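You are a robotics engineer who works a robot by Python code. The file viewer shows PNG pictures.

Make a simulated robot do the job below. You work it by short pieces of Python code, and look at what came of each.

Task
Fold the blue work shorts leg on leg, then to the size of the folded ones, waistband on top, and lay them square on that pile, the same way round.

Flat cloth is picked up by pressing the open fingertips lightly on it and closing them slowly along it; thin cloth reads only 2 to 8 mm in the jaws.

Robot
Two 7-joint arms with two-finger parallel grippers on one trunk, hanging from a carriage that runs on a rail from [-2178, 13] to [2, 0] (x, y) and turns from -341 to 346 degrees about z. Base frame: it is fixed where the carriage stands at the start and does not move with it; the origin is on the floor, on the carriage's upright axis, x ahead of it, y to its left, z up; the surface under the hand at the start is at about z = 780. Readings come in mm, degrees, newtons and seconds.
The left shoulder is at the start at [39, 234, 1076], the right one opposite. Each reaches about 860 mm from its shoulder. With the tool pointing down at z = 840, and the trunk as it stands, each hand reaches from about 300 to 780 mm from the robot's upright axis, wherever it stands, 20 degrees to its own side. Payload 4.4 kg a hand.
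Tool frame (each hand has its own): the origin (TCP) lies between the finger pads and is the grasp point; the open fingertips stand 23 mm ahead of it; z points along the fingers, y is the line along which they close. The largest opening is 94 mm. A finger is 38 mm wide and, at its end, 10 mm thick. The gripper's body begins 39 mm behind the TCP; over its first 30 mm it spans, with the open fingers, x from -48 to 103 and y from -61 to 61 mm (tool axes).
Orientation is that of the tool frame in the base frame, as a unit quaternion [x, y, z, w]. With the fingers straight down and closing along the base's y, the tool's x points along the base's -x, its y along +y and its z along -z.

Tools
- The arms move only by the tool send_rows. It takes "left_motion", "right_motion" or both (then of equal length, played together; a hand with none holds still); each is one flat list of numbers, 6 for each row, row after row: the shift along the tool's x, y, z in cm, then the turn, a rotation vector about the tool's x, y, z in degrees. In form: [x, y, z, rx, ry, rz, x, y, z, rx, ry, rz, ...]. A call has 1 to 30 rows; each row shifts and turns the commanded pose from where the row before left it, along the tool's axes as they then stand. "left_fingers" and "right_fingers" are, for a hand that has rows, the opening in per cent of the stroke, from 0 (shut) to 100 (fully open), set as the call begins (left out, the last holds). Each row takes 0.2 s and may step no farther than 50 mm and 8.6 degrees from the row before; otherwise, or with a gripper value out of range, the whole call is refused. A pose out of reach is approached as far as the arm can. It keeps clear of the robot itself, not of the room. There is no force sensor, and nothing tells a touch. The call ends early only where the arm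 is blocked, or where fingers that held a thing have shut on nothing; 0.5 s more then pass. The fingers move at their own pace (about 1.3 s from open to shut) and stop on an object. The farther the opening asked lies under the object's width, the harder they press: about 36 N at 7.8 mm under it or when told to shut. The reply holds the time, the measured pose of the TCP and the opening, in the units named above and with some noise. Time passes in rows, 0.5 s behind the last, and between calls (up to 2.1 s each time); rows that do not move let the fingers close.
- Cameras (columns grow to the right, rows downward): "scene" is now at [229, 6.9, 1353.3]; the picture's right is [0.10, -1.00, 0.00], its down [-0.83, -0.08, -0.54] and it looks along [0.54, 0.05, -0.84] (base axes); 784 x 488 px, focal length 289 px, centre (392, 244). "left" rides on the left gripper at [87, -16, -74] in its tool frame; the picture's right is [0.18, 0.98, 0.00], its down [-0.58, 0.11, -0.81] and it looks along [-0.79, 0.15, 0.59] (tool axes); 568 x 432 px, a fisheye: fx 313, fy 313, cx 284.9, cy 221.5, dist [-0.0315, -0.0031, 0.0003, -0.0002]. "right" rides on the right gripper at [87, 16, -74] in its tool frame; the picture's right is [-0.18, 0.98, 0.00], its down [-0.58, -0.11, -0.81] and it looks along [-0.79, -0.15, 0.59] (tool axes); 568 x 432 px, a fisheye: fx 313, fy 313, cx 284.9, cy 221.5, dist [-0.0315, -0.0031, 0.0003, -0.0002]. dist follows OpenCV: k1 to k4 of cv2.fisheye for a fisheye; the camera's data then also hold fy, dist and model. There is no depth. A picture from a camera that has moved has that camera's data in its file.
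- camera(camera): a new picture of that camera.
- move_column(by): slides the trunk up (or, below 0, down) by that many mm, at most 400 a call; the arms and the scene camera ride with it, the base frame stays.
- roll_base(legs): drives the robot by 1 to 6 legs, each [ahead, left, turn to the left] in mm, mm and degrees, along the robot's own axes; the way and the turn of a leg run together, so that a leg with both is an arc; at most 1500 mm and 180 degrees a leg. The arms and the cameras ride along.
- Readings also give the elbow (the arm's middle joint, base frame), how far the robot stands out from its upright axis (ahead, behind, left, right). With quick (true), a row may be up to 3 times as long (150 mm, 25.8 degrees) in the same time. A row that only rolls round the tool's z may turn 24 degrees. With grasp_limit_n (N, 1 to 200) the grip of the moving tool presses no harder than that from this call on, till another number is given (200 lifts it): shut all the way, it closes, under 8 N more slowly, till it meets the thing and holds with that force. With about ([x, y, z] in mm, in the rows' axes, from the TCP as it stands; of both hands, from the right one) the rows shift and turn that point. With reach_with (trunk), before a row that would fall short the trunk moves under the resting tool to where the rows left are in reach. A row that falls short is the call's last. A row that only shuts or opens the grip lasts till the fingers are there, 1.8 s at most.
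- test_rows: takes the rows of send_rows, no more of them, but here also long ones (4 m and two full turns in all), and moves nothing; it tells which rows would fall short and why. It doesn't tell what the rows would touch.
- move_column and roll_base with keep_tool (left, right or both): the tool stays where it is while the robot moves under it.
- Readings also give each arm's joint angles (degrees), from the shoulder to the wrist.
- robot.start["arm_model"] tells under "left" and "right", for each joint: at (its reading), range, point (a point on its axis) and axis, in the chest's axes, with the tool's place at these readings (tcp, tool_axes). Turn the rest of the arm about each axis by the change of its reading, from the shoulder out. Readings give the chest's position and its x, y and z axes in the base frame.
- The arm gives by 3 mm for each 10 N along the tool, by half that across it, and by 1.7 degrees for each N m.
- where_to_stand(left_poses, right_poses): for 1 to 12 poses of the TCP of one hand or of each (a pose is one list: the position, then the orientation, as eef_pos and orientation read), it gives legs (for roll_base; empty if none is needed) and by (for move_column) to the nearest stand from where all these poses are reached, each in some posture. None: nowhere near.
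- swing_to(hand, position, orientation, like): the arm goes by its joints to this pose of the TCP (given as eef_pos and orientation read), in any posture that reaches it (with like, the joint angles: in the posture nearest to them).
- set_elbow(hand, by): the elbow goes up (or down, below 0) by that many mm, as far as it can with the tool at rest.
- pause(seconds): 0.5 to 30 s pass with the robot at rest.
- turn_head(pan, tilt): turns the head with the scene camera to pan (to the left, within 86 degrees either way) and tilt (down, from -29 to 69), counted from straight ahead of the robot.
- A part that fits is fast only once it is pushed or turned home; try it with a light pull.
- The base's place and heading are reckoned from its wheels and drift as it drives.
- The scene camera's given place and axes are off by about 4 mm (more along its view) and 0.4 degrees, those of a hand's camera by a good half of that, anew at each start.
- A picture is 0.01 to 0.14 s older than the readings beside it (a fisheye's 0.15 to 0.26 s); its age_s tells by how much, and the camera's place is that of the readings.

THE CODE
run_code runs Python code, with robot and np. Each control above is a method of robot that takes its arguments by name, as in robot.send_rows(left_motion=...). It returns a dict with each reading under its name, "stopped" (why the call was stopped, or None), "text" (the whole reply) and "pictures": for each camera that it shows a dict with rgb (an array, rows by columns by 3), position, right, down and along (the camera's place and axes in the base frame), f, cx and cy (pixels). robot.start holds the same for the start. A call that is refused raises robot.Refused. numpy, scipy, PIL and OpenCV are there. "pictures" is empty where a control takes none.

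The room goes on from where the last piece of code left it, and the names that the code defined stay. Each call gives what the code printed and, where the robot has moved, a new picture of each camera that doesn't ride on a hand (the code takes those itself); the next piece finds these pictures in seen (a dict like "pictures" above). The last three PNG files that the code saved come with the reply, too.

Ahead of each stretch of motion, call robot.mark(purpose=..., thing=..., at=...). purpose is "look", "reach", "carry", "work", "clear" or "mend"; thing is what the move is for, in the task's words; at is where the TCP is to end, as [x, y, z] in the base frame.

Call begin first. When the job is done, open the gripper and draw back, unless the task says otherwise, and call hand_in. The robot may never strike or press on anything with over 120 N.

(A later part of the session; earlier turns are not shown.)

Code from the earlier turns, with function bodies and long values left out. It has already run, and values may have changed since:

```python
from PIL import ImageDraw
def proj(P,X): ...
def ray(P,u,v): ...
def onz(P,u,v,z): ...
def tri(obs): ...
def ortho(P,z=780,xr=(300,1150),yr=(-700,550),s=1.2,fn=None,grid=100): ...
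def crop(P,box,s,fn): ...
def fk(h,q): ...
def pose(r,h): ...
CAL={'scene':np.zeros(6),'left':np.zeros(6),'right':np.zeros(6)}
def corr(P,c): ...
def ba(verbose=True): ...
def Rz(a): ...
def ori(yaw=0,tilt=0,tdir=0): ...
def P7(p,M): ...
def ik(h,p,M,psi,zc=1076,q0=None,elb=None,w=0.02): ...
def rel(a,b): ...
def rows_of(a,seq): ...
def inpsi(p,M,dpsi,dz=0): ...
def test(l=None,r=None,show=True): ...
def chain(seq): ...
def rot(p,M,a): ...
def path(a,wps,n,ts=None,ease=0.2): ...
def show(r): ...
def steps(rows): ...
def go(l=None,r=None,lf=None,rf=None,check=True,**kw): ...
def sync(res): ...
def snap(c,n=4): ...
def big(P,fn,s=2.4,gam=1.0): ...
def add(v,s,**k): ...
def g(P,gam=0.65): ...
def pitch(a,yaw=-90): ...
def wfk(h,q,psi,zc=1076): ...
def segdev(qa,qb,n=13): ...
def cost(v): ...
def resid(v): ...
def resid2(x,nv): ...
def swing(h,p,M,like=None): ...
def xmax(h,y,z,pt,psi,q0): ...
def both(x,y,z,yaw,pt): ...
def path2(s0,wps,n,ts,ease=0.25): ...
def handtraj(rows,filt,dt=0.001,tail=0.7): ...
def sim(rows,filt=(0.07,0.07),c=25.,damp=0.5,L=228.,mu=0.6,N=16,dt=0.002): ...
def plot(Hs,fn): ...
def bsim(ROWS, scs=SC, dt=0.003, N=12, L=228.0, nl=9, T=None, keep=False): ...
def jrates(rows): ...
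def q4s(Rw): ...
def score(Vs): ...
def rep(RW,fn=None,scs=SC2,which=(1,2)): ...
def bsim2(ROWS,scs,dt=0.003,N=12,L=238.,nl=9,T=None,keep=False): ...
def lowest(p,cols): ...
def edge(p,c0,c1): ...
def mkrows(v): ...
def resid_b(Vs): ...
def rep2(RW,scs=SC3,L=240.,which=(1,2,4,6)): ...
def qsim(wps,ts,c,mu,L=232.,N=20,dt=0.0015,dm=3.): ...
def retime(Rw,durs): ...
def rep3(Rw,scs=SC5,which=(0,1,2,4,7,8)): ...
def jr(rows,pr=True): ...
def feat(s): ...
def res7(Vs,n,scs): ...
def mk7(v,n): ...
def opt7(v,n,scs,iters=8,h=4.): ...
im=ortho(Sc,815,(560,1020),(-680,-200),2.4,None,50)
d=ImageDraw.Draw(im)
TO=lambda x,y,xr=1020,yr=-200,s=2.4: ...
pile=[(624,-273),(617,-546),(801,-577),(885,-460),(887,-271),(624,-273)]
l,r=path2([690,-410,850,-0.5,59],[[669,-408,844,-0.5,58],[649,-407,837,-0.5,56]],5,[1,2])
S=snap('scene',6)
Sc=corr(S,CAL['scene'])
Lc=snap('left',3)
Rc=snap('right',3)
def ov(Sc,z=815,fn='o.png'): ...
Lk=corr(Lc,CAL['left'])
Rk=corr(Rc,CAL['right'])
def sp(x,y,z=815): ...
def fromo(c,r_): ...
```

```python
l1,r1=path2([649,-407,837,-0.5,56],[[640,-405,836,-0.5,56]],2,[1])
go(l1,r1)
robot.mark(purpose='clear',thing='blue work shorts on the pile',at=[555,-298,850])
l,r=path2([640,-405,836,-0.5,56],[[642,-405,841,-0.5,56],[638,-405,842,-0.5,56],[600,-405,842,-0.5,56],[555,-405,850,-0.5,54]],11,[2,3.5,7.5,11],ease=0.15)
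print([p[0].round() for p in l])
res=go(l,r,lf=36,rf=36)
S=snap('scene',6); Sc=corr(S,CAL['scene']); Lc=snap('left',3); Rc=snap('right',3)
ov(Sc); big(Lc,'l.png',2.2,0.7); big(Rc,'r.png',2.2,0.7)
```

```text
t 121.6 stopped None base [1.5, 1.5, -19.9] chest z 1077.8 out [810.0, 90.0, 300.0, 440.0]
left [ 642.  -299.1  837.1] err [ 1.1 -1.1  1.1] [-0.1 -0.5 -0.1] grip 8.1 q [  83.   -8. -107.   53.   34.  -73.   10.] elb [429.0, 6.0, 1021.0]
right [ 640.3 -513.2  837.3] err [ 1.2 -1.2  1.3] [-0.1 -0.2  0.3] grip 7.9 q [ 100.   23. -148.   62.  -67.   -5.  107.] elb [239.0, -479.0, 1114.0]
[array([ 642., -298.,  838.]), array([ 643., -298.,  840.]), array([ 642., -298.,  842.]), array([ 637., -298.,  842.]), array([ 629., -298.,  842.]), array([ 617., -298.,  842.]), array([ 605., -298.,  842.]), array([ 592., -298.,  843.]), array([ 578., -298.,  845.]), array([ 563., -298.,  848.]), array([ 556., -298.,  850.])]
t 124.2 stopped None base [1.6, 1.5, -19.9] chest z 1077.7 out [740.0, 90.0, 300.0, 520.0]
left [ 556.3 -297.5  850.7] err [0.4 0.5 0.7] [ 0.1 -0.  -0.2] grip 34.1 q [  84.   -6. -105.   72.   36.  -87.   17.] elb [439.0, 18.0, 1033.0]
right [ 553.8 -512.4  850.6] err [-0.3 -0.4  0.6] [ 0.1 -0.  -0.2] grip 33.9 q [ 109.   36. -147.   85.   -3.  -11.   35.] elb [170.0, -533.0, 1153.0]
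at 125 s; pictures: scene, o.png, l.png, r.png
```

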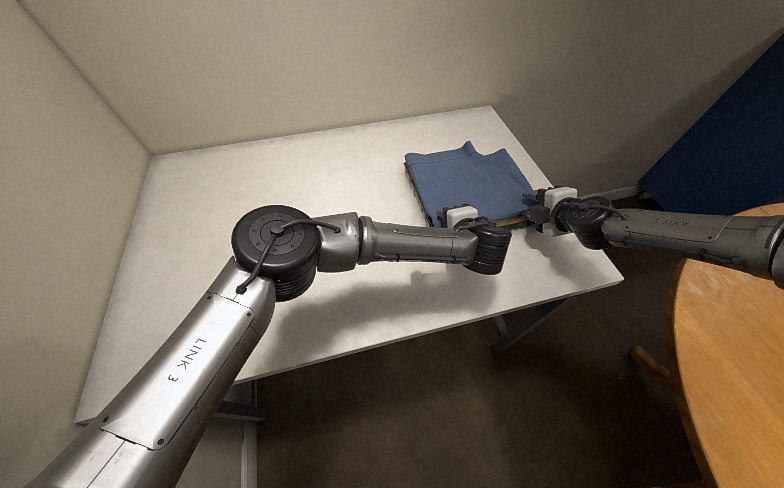

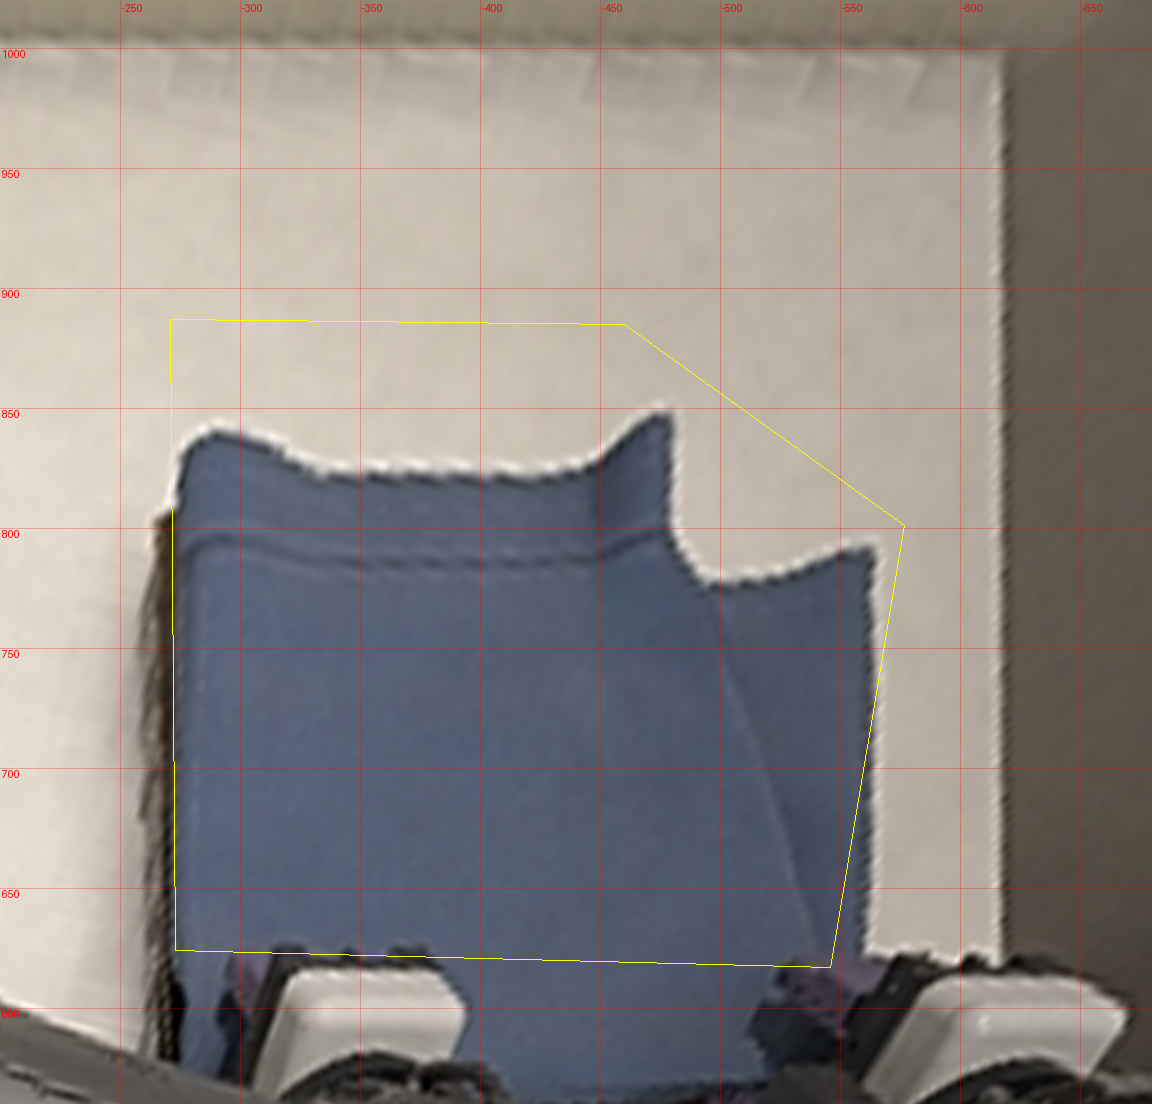

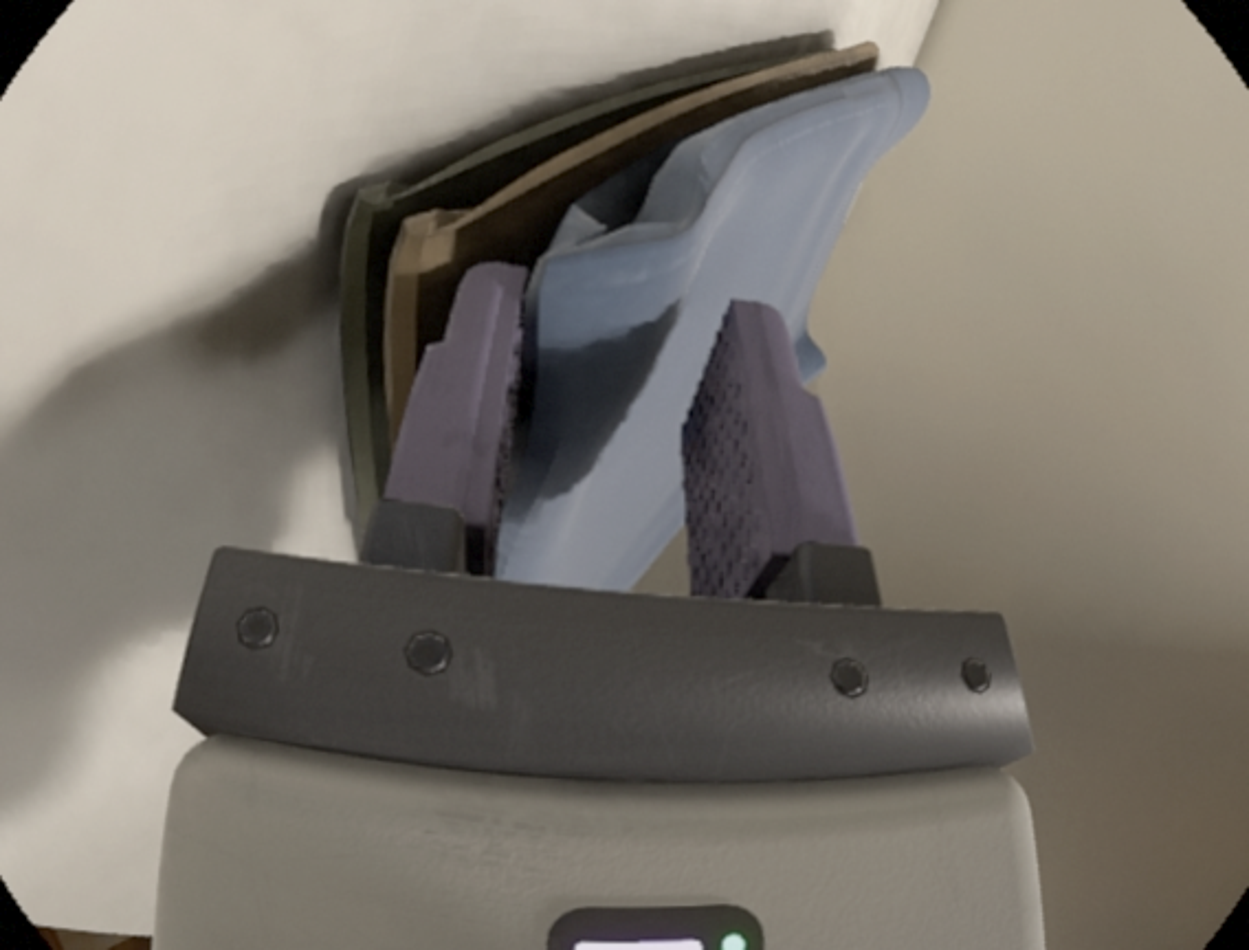

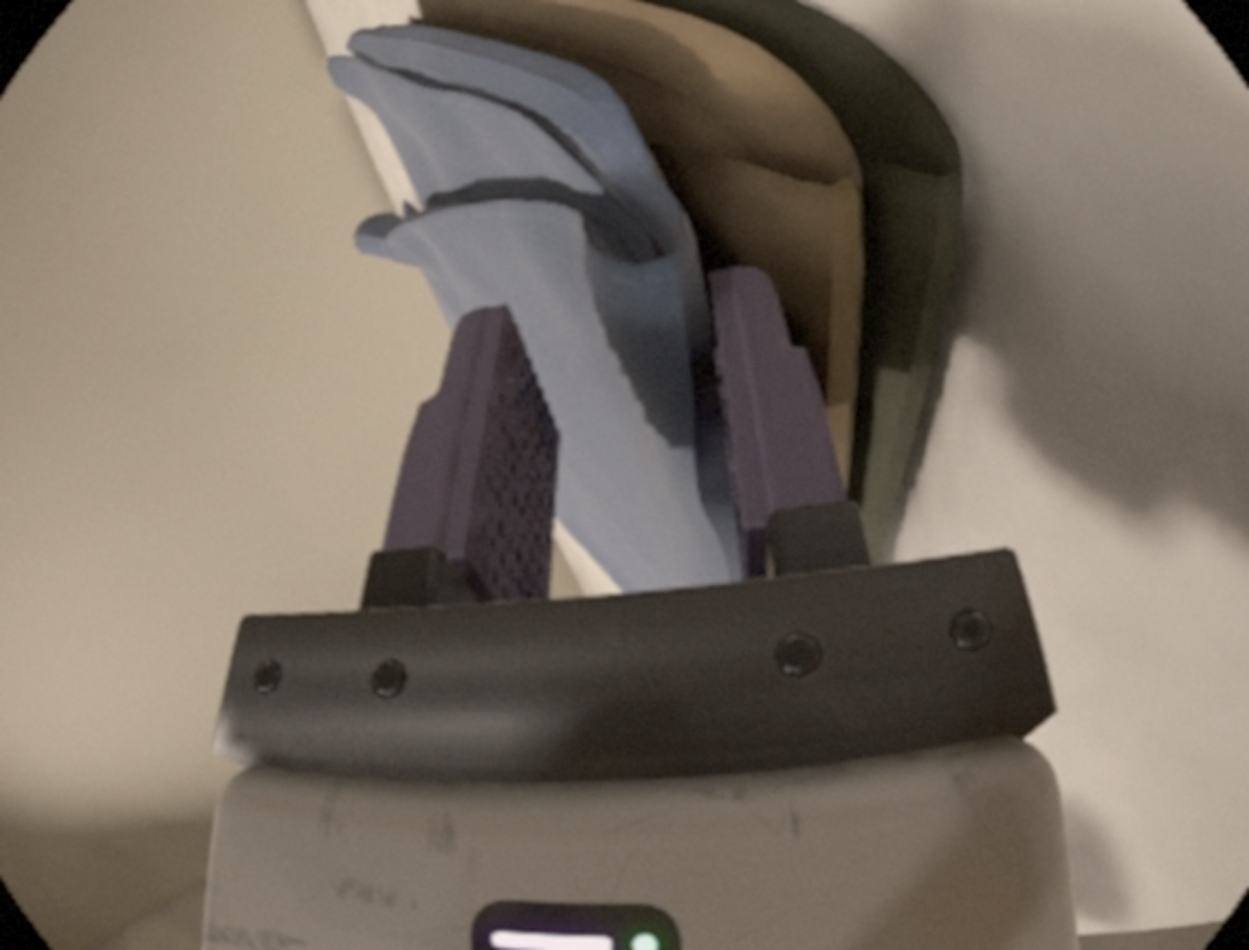

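```python
Lk=corr(Lc,CAL['left']); Rk=corr(Rc,CAL['right'])
Lc=snap('left',8); Rc=snap('right',8); Lk=corr(Lc,CAL['left']); Rk=corr(Rc,CAL['right'])
def gm(P,gam=0.6):
    Q=dict(P); Q['rgb']=(255*(P['rgb']/255.)**gam).astype(np.uint8); return Q
crop(gm(Lc),(120,0,440,280),4.5,'l.png'); crop(gm(Rc),(140,0,460,280),4.5,'r.png'); crop(gm(S,0.8),(385,125,585,255),7.5,'c.png')
print(Lk['position'],Rk['position'])
for dx in (-60,-68,-76):
  print(dx)
  for nm,X in [('far-left',(887,-271,805)),('near-left',(624,-273,805)),('near-right',(617,-546,805)),('hem',(801,-577,805))]:
    X=np.array(X)+[dx,0,0]; print('  ',nm,'scene',((proj(Sc,X)-[385,125])*7.5).round(),'left',((proj(Lk,X)-[120,0])*4.5).round(),'right',((proj(Rk,X)-[140,0])*4.5).round())
```

```text
[ 490.93219721 -210.291839    882.35172845] [ 484.61132767 -599.88573397  879.64588471]
-60
   far-left scene [133. 260.] left [1270.   93.] right [430. 857.]
   near-left scene [369. 812.] left [381. 404.] right [ 970. 1429.]
   near-right scene [1160.  658.] left [ 403. 1457.] right [998. 341.]
   hem scene [978. 272.] left [ 798. 1061.] right [163. -25.]
-68
   far-left scene [139. 274.] left [1261.   95.] right [441. 870.]
   near-left scene [377. 833.] left [310. 439.] right [ 992. 1452.]
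   near-right scene [1173.  676.] left [ 381. 1480.] right [1073.  372.]
   hem scene [988. 286.] left [ 784. 1077.] right [177. -27.]
-76
   far-left scene [144. 289.] left [1252.   97.] right [453. 882.]
   near-left scene [386. 853.] left [235. 478.] right [1014. 1475.]
   near-right scene [1186.  695.] left [ 360. 1503.] right [1154.  409.]
   hem scene [999. 300.] left [ 770. 1093.] right [191. -28.]
at 125 s; pictures: l.png, r.png, c.png
```

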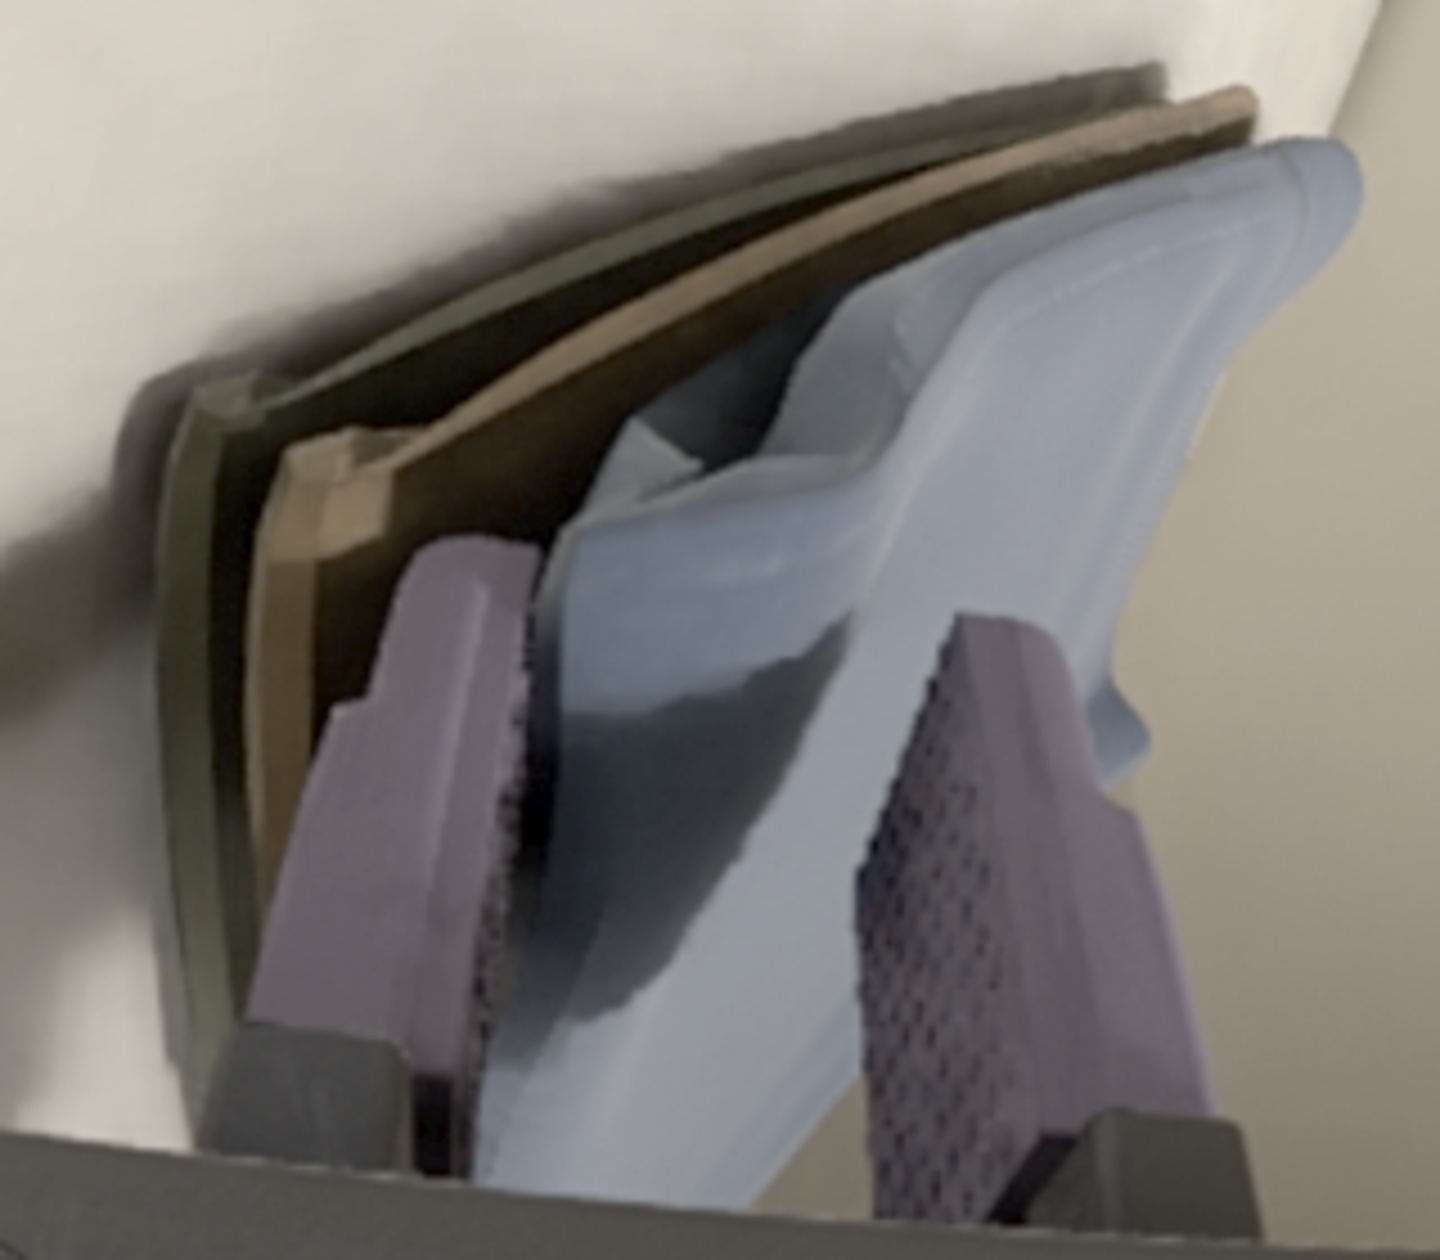

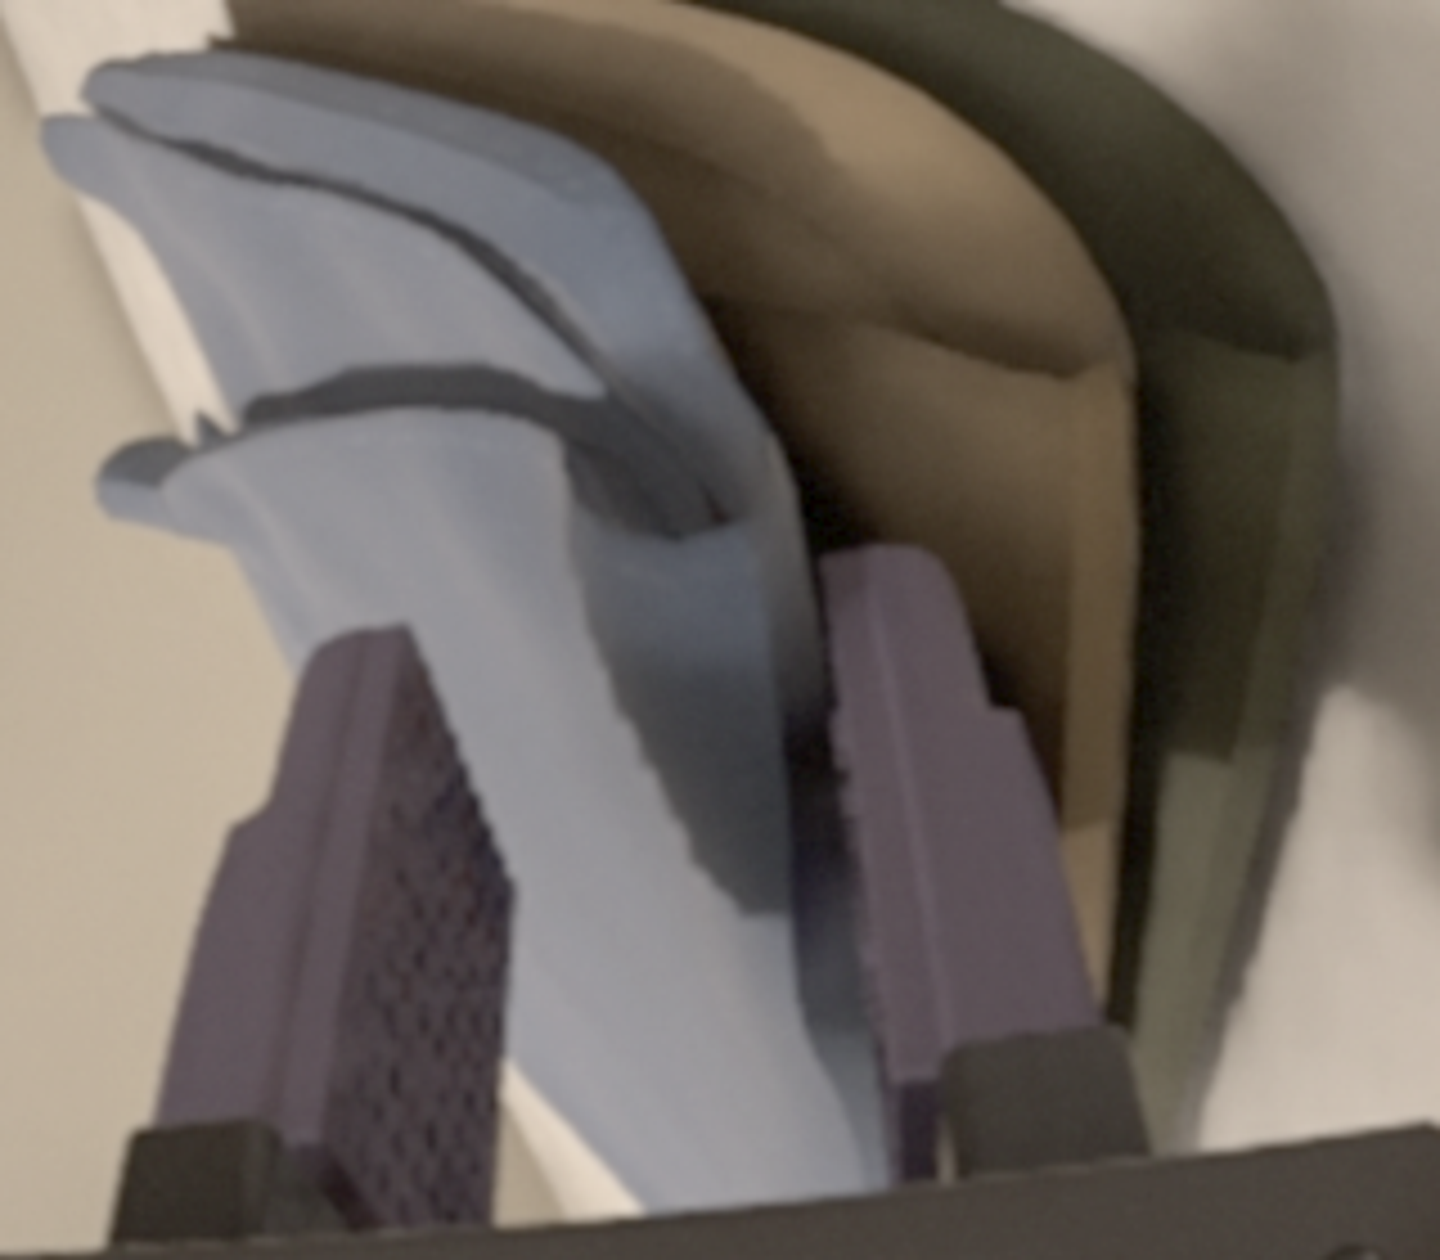

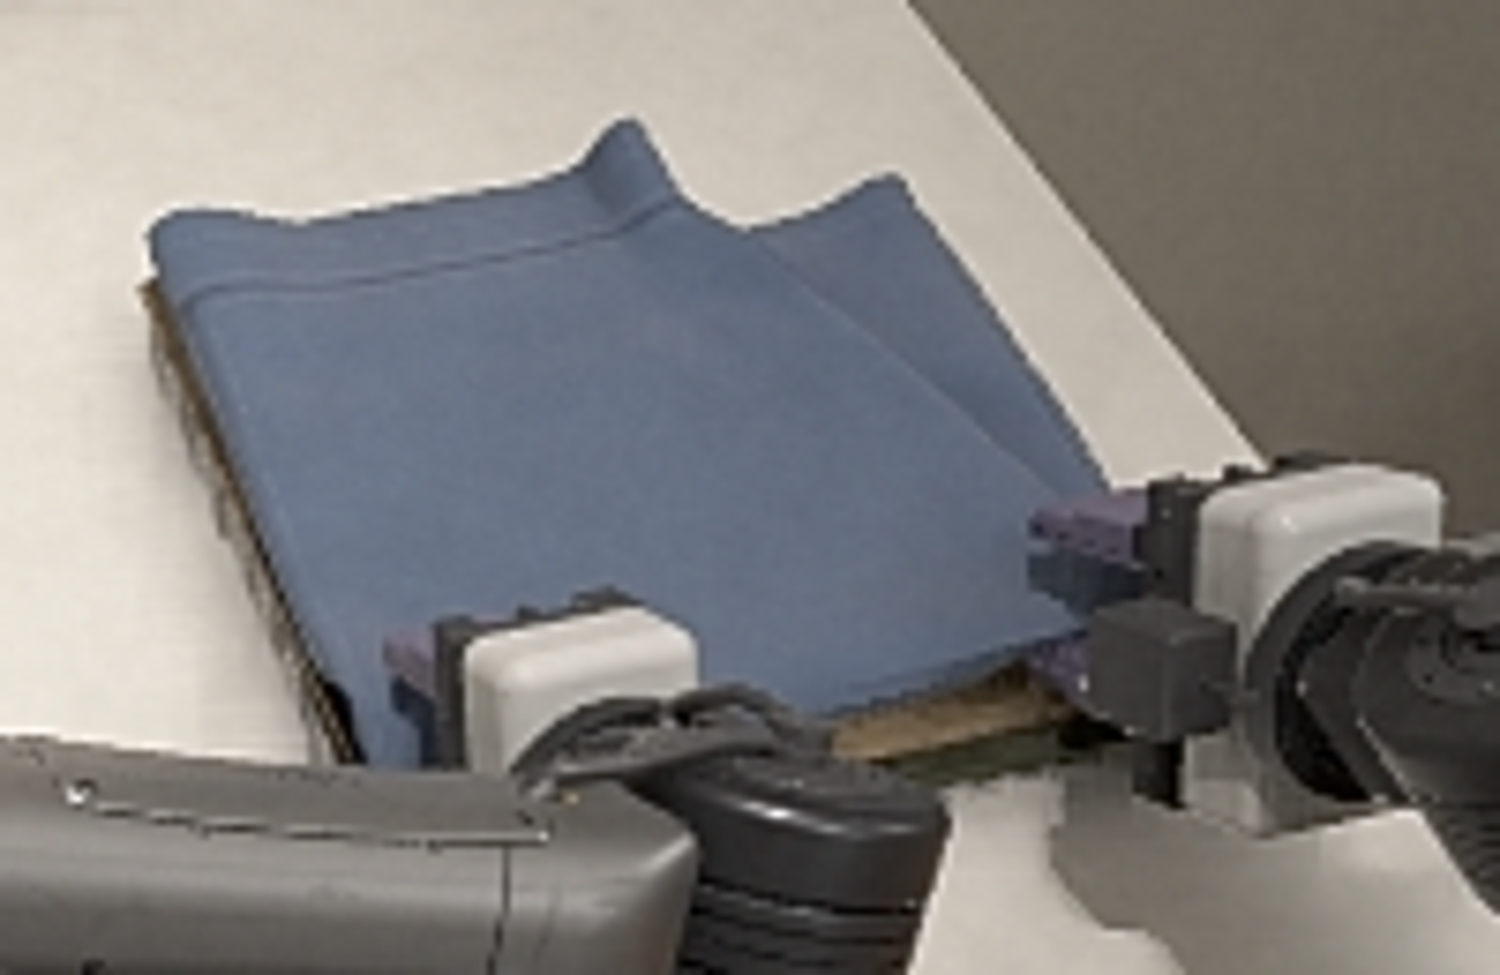

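```python
robot.mark(purpose='mend',thing='pile of folded shorts, dragged 7 cm: push it back to its place',at=[617,-298,846])
l,r=path2([555,-405,850,-0.5,54],[[526,-405,851,-0.5,54]],3,[1])
go(l,r)
l,r=path2([526,-405,851,-0.5,54],[[530,-405,846,-0.5,54]],4,[1])
res=go(l,r,lf=100,rf=100)
S=snap('scene',6); Sc=corr(S,CAL['scene']); Lc=snap('left',5); Rc=snap('right',5); Lk=corr(Lc,CAL['left']); Rk=corr(Rc,CAL['right'])
big(Lc,'l.png',2.4,0.65); big(Rc,'r.png',2.4,0.65); crop(gm(S,0.8),(385,125,585,255),7.5,'c.png')
```

```text
t 126.5 stopped None base [1.5, 1.5, -19.9] chest z 1075.2 out [710.0, 90.0, 300.0, 550.0]
left [ 527.6 -298.2  851.6] err [ 0.7 -0.2  0.6] [ 0.1 -0.  -0.2] grip 34.1 q [  85.   -6. -106.   76.   37.  -90.   20.] elb [437.0, 15.0, 1037.0]
right [ 525.  -511.7  851.5] err [-0.1  0.3  0.5] [ 0.1 -0.  -0.2] grip 33.9 q [ 111.   40. -148.   92.   -2.  -14.   32.] elb [147.0, -547.0, 1158.0]
t 127.8 stopped None base [1.5, 1.5, -19.9] chest z 1076.8 out [730.0, 90.0, 300.0, 550.0]
left [ 530.7 -298.4  845.9] err [-0.2 -0.4 -0.1] [ 0.1 -0.  -0.2] grip 93.9 q [  85.   -6. -106.   75.   36.  -90.   20.] elb [436.0, 14.0, 1034.0]
right [ 529.  -512.2  846.8] err [-0.1 -0.2  0.8] [ 0.   0.1 -0.1] grip 93.9 q [ 108.   42. -143.   90.    7.  -14.   20.] elb [143.0, -553.0, 1143.0]
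at 128 s; pictures: scene, l.png, r.png, c.png
```

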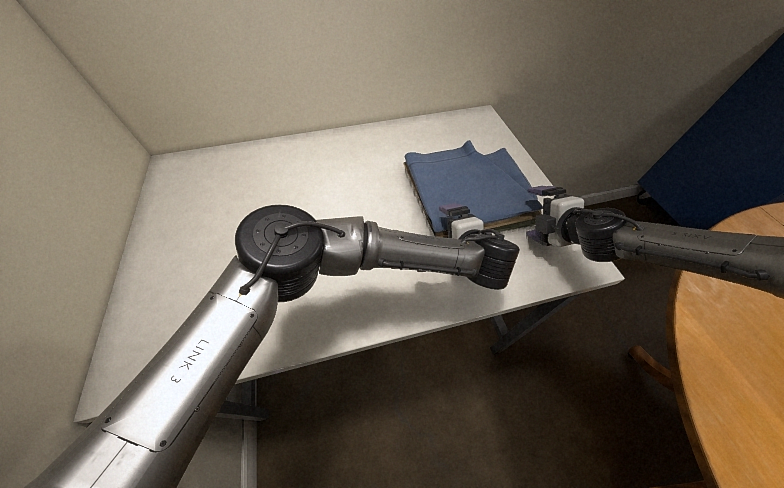

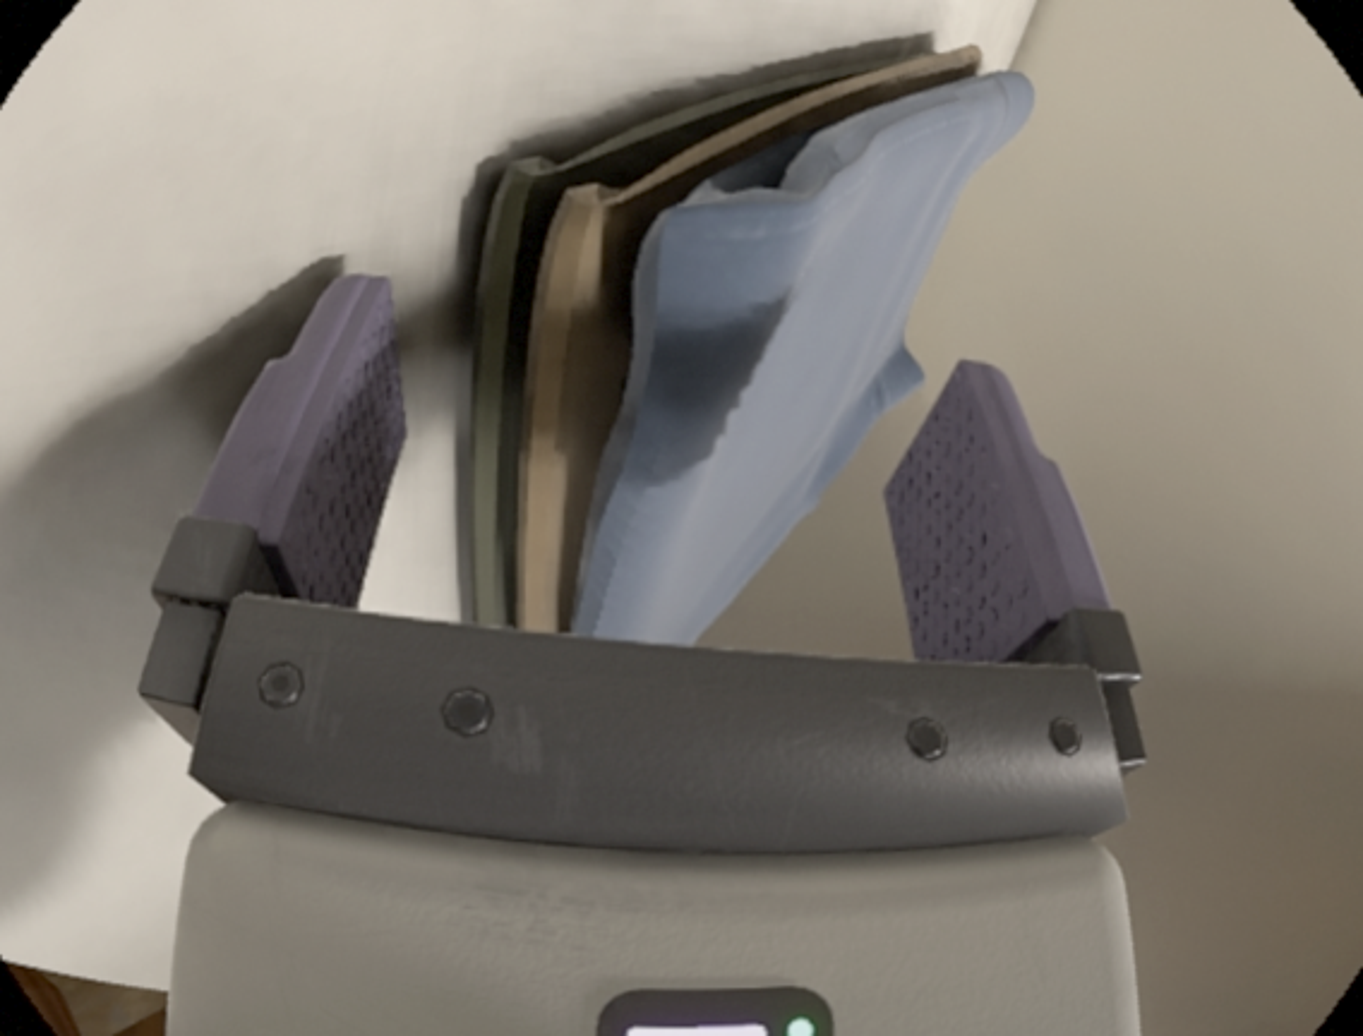

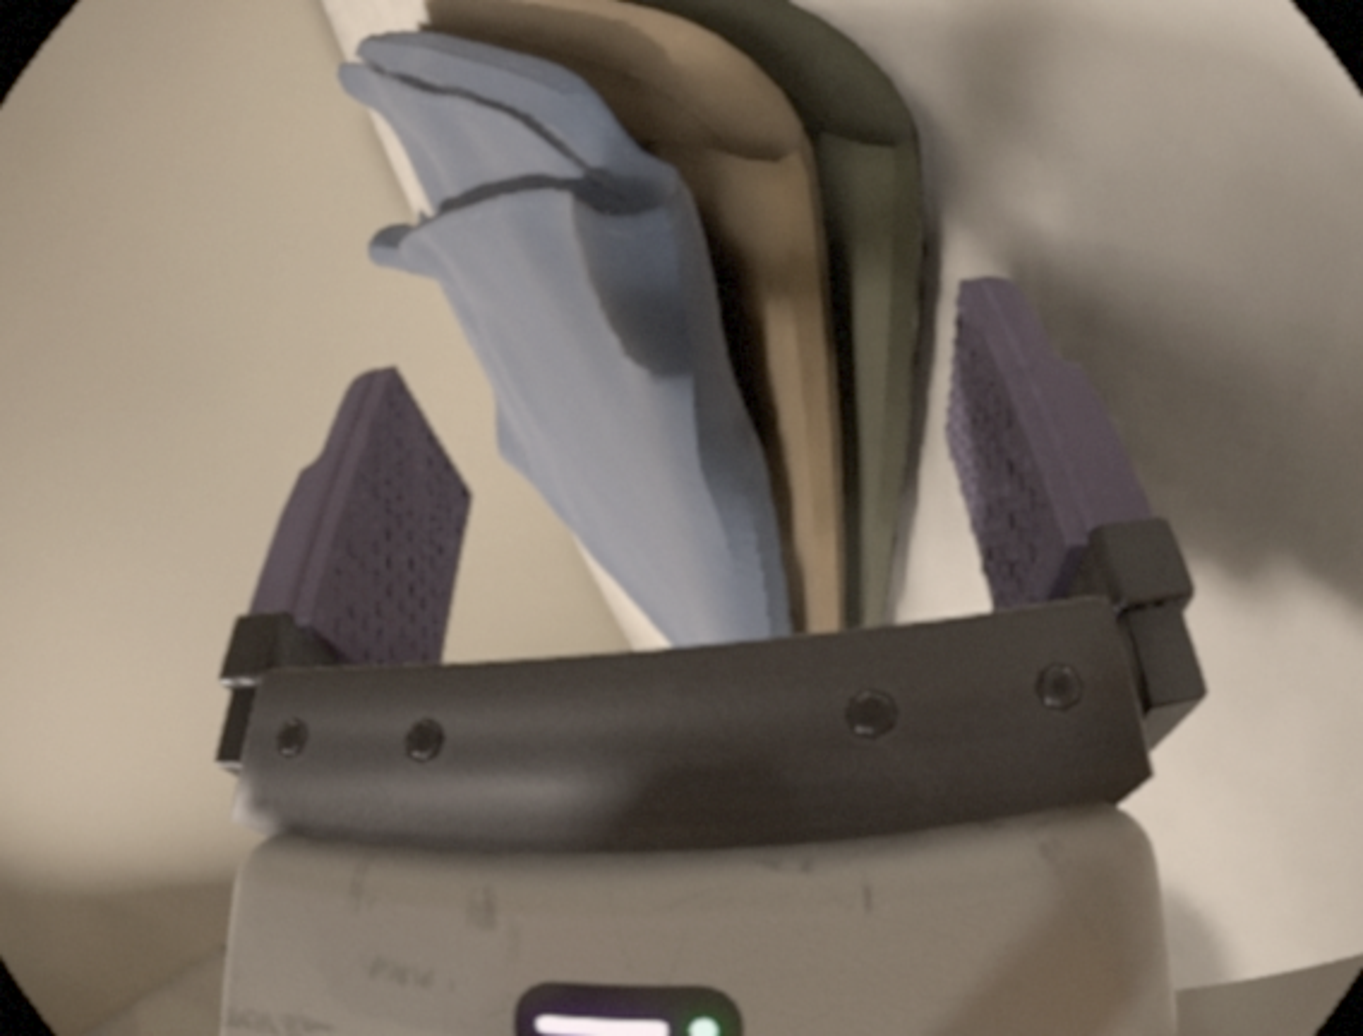

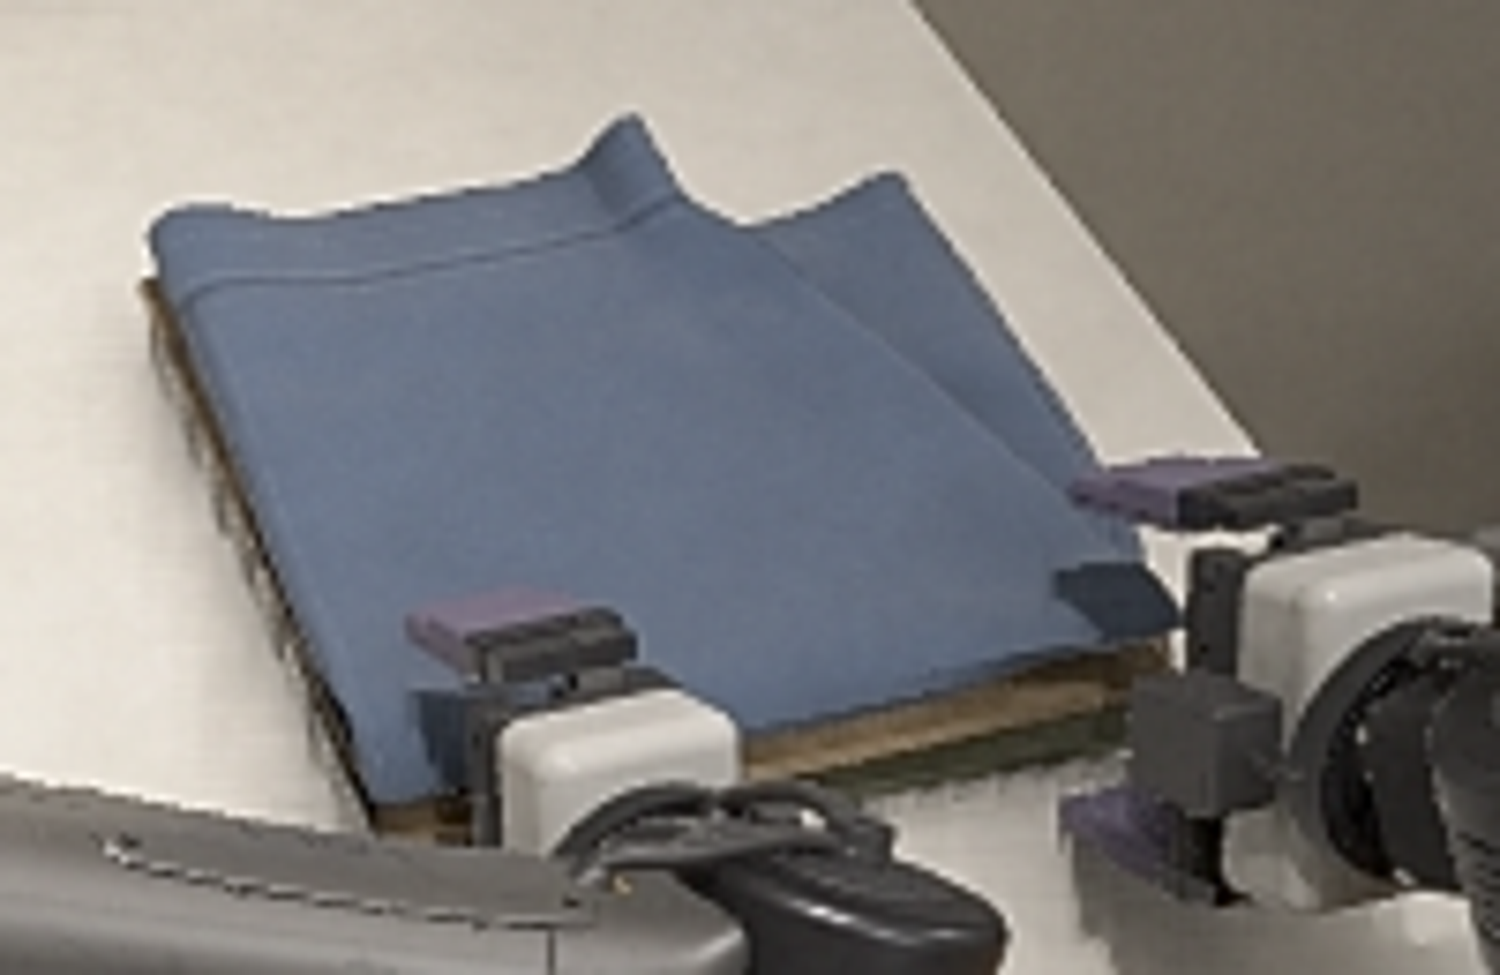

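```python
SCp=lambda c,r_:(385+c/7.5,125+r_/7.5)
print('blue near-left',tri([(Sc,*SCp(375,803)),(Lk,668/2.4,210/2.4)]))
print('blue near-right',tri([(Sc,*SCp(1178,628)),(Rk,678/2.4,175/2.4)]))
print('tan near-right',tri([(Sc,*SCp(1168,665)),(Rk,800/2.4,152/2.4)]))
print('tan far-left',tri([(Sc,*SCp(142,285)),(Lk,975/2.4,52/2.4)]), onz(Sc,*SCp(142,285),805).round())
print('waist peak',tri([(Sc,*SCp(632,116)),(Lk,923/2.4,378/2.4),(Rk,370/2.4,250/2.4)]))
for z in (783,788,793):
    print(z,'green edge L',[onz(Lk,u/2.4,v/2.4,z).round() for u,v in ((512,165),(480,300),(473,450),(478,600))],'R',[onz(Rk,u/2.4,v/2.4,z).round() for u,v in ((915,140),(920,250),(908,450),(888,610))],'S',onz(Sc,*SCp(980,765),z).round())
for z in (798,803,808):
    print(z,'tan edge L',[onz(Lk,u/2.4,v/2.4,z).round() for u,v in ((568,188),(535,300),(525,450),(525,600))],'R',[onz(Rk,u/2.4,v/2.4,z).round() for u,v in ((808,152),(826,280),(836,450),(840,610))],'S',onz(Sc,*SCp(980,733),z).round())
l,r=path2([530,-405,846,-0.5,54],[[614,-405,846,-0.5,54]],10,[1]); test(l,r)
```

```text
blue near-left (array([ 554.69958186, -269.17301618,  822.87953579]), [array([-0., -0.]), array([-0.1,  0.2])])
blue near-right (array([ 557.68824547, -545.95666794,  818.32954521]), [array([ 0. , -0.1]), array([0.6, 0.1])])
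tan near-right (array([ 551.20556763, -546.04938275,  801.70320197]), [array([-0.2,  1.3]), array([-7.8, -1.4])])
tan far-left (array([ 815.53473214, -272.32645235,  801.60469817]), [array([ 0.3, -0.1]), array([ 0.1, -0.7])]) [ 812. -270.  805.]
waist peak (array([ 813.30059663, -455.36624397,  845.06221842]), [array([-0.8, -0.6]), array([-1.3,  1.6]), array([0.7, 0.2])])
783 green edge L [array([ 560., -278.,  783.]), array([ 552., -308.,  783.]), array([ 549., -352.,  783.]), array([ 546., -423.,  783.])] R [array([ 538., -545.,  783.]), array([ 537., -522.,  783.]), array([ 539., -465.,  783.]), array([ 543., -384.,  783.])] S [ 544. -482.  783.]
788 green edge L [array([ 555., -275.,  788.]), array([ 548., -302.,  788.]), array([ 544., -345.,  788.]), array([ 542., -411.,  788.])] R [array([ 534., -548.,  788.]), array([ 533., -526.,  788.]), array([ 535., -472.,  788.]), array([ 539., -395.,  788.])] S [ 541. -479.  788.]
793 green edge L [array([ 550., -271.,  793.]), array([ 543., -297.,  793.]), array([ 540., -337.,  793.]), array([ 537., -400.,  793.])] R [array([ 529., -551.,  793.]), array([ 529., -531.,  793.]), array([ 531., -479.,  793.]), array([ 534., -407.,  793.])] S [ 538. -475.  793.]
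798 tan edge L [array([ 560., -277.,  798.]), array([ 553., -300.,  798.]), array([ 552., -343.,  798.]), array([ 552., -413.,  798.])] R [array([ 549., -545.,  798.]), array([ 548., -518.,  798.]), array([ 549., -469.,  798.]), array([ 550., -393.,  798.])] S [ 547. -478.  798.]
803 tan edge L [array([ 554., -273.,  803.]), array([ 547., -295.,  803.]), array([ 546., -335.,  803.]), array([ 547., -401.,  803.])] R [array([ 543., -548.,  803.]), array([ 542., -523.,  803.]), array([ 543., -477.,  803.]), array([ 544., -406.,  803.])] S [ 544. -474.  803.]
808 tan edge L [array([ 548., -269.,  808.]), array([ 542., -289.,  808.]), array([ 541., -327.,  808.]), array([ 541., -388.,  808.])] R [array([ 537., -552.,  808.]), array([ 536., -528.,  808.]), array([ 537., -486.,  808.]), array([ 539., -420.,  808.])] S [ 541. -471.  808.]
every row is in reach
at 128 s; pictures: scene
```

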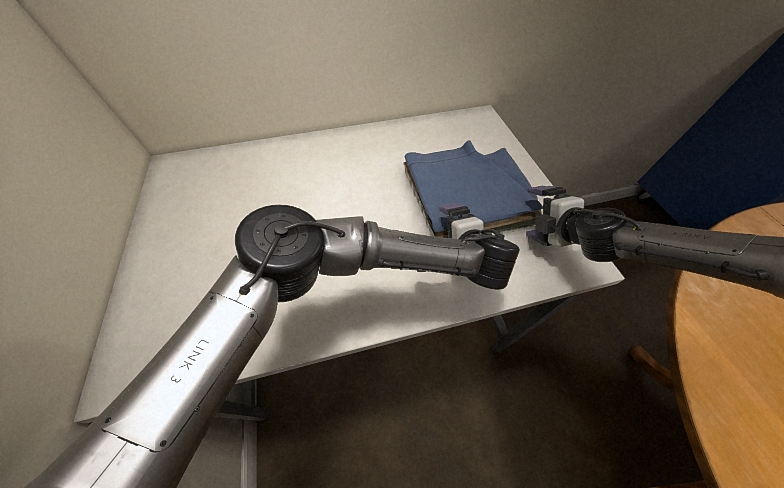

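```python
robot.mark(purpose='mend',thing='pile of folded shorts: push it back to its place',at=[625,-298,845])
l,r=path2([530,-405,846,-0.5,54],[[546,-406,845,-2.2,54],[621,-406,845,-2.2,54]],11,[2,10],ease=0.25)
res=go(l,r)
S=snap('scene',6); Sc=corr(S,CAL['scene']); Lc=snap('left',5); Rc=snap('right',5); Lk=corr(Lc,CAL['left']); Rk=corr(Rc,CAL['right'])
big(Lc,'l.png',2.4,0.65); big(Rc,'r.png',2.4,0.65); ov(Sc,803)
```

```text
t 130.3 stopped None base [1.5, 1.5, -19.9] chest z 1078.3 out [810.0, 90.0, 300.0, 480.0]
left [ 625.3 -299.   845.4] err [0.2 0.1 0.4] [0.2 0.1 0.1] grip 93.9 q [  84.   -6. -105.   58.   36.  -75.    9.] elb [436.0, 15.0, 1028.0]
right [ 616.5 -513.2  845.6] err [-0.4 -0.3  0.6] [ 0.1 -0.  -0.1] grip 93.7 q [ 102.   29. -143.   69.   20.   -6.   16.] elb [216.0, -502.0, 1125.0]
at 130 s; pictures: scene, l.png, r.png, o.png
```

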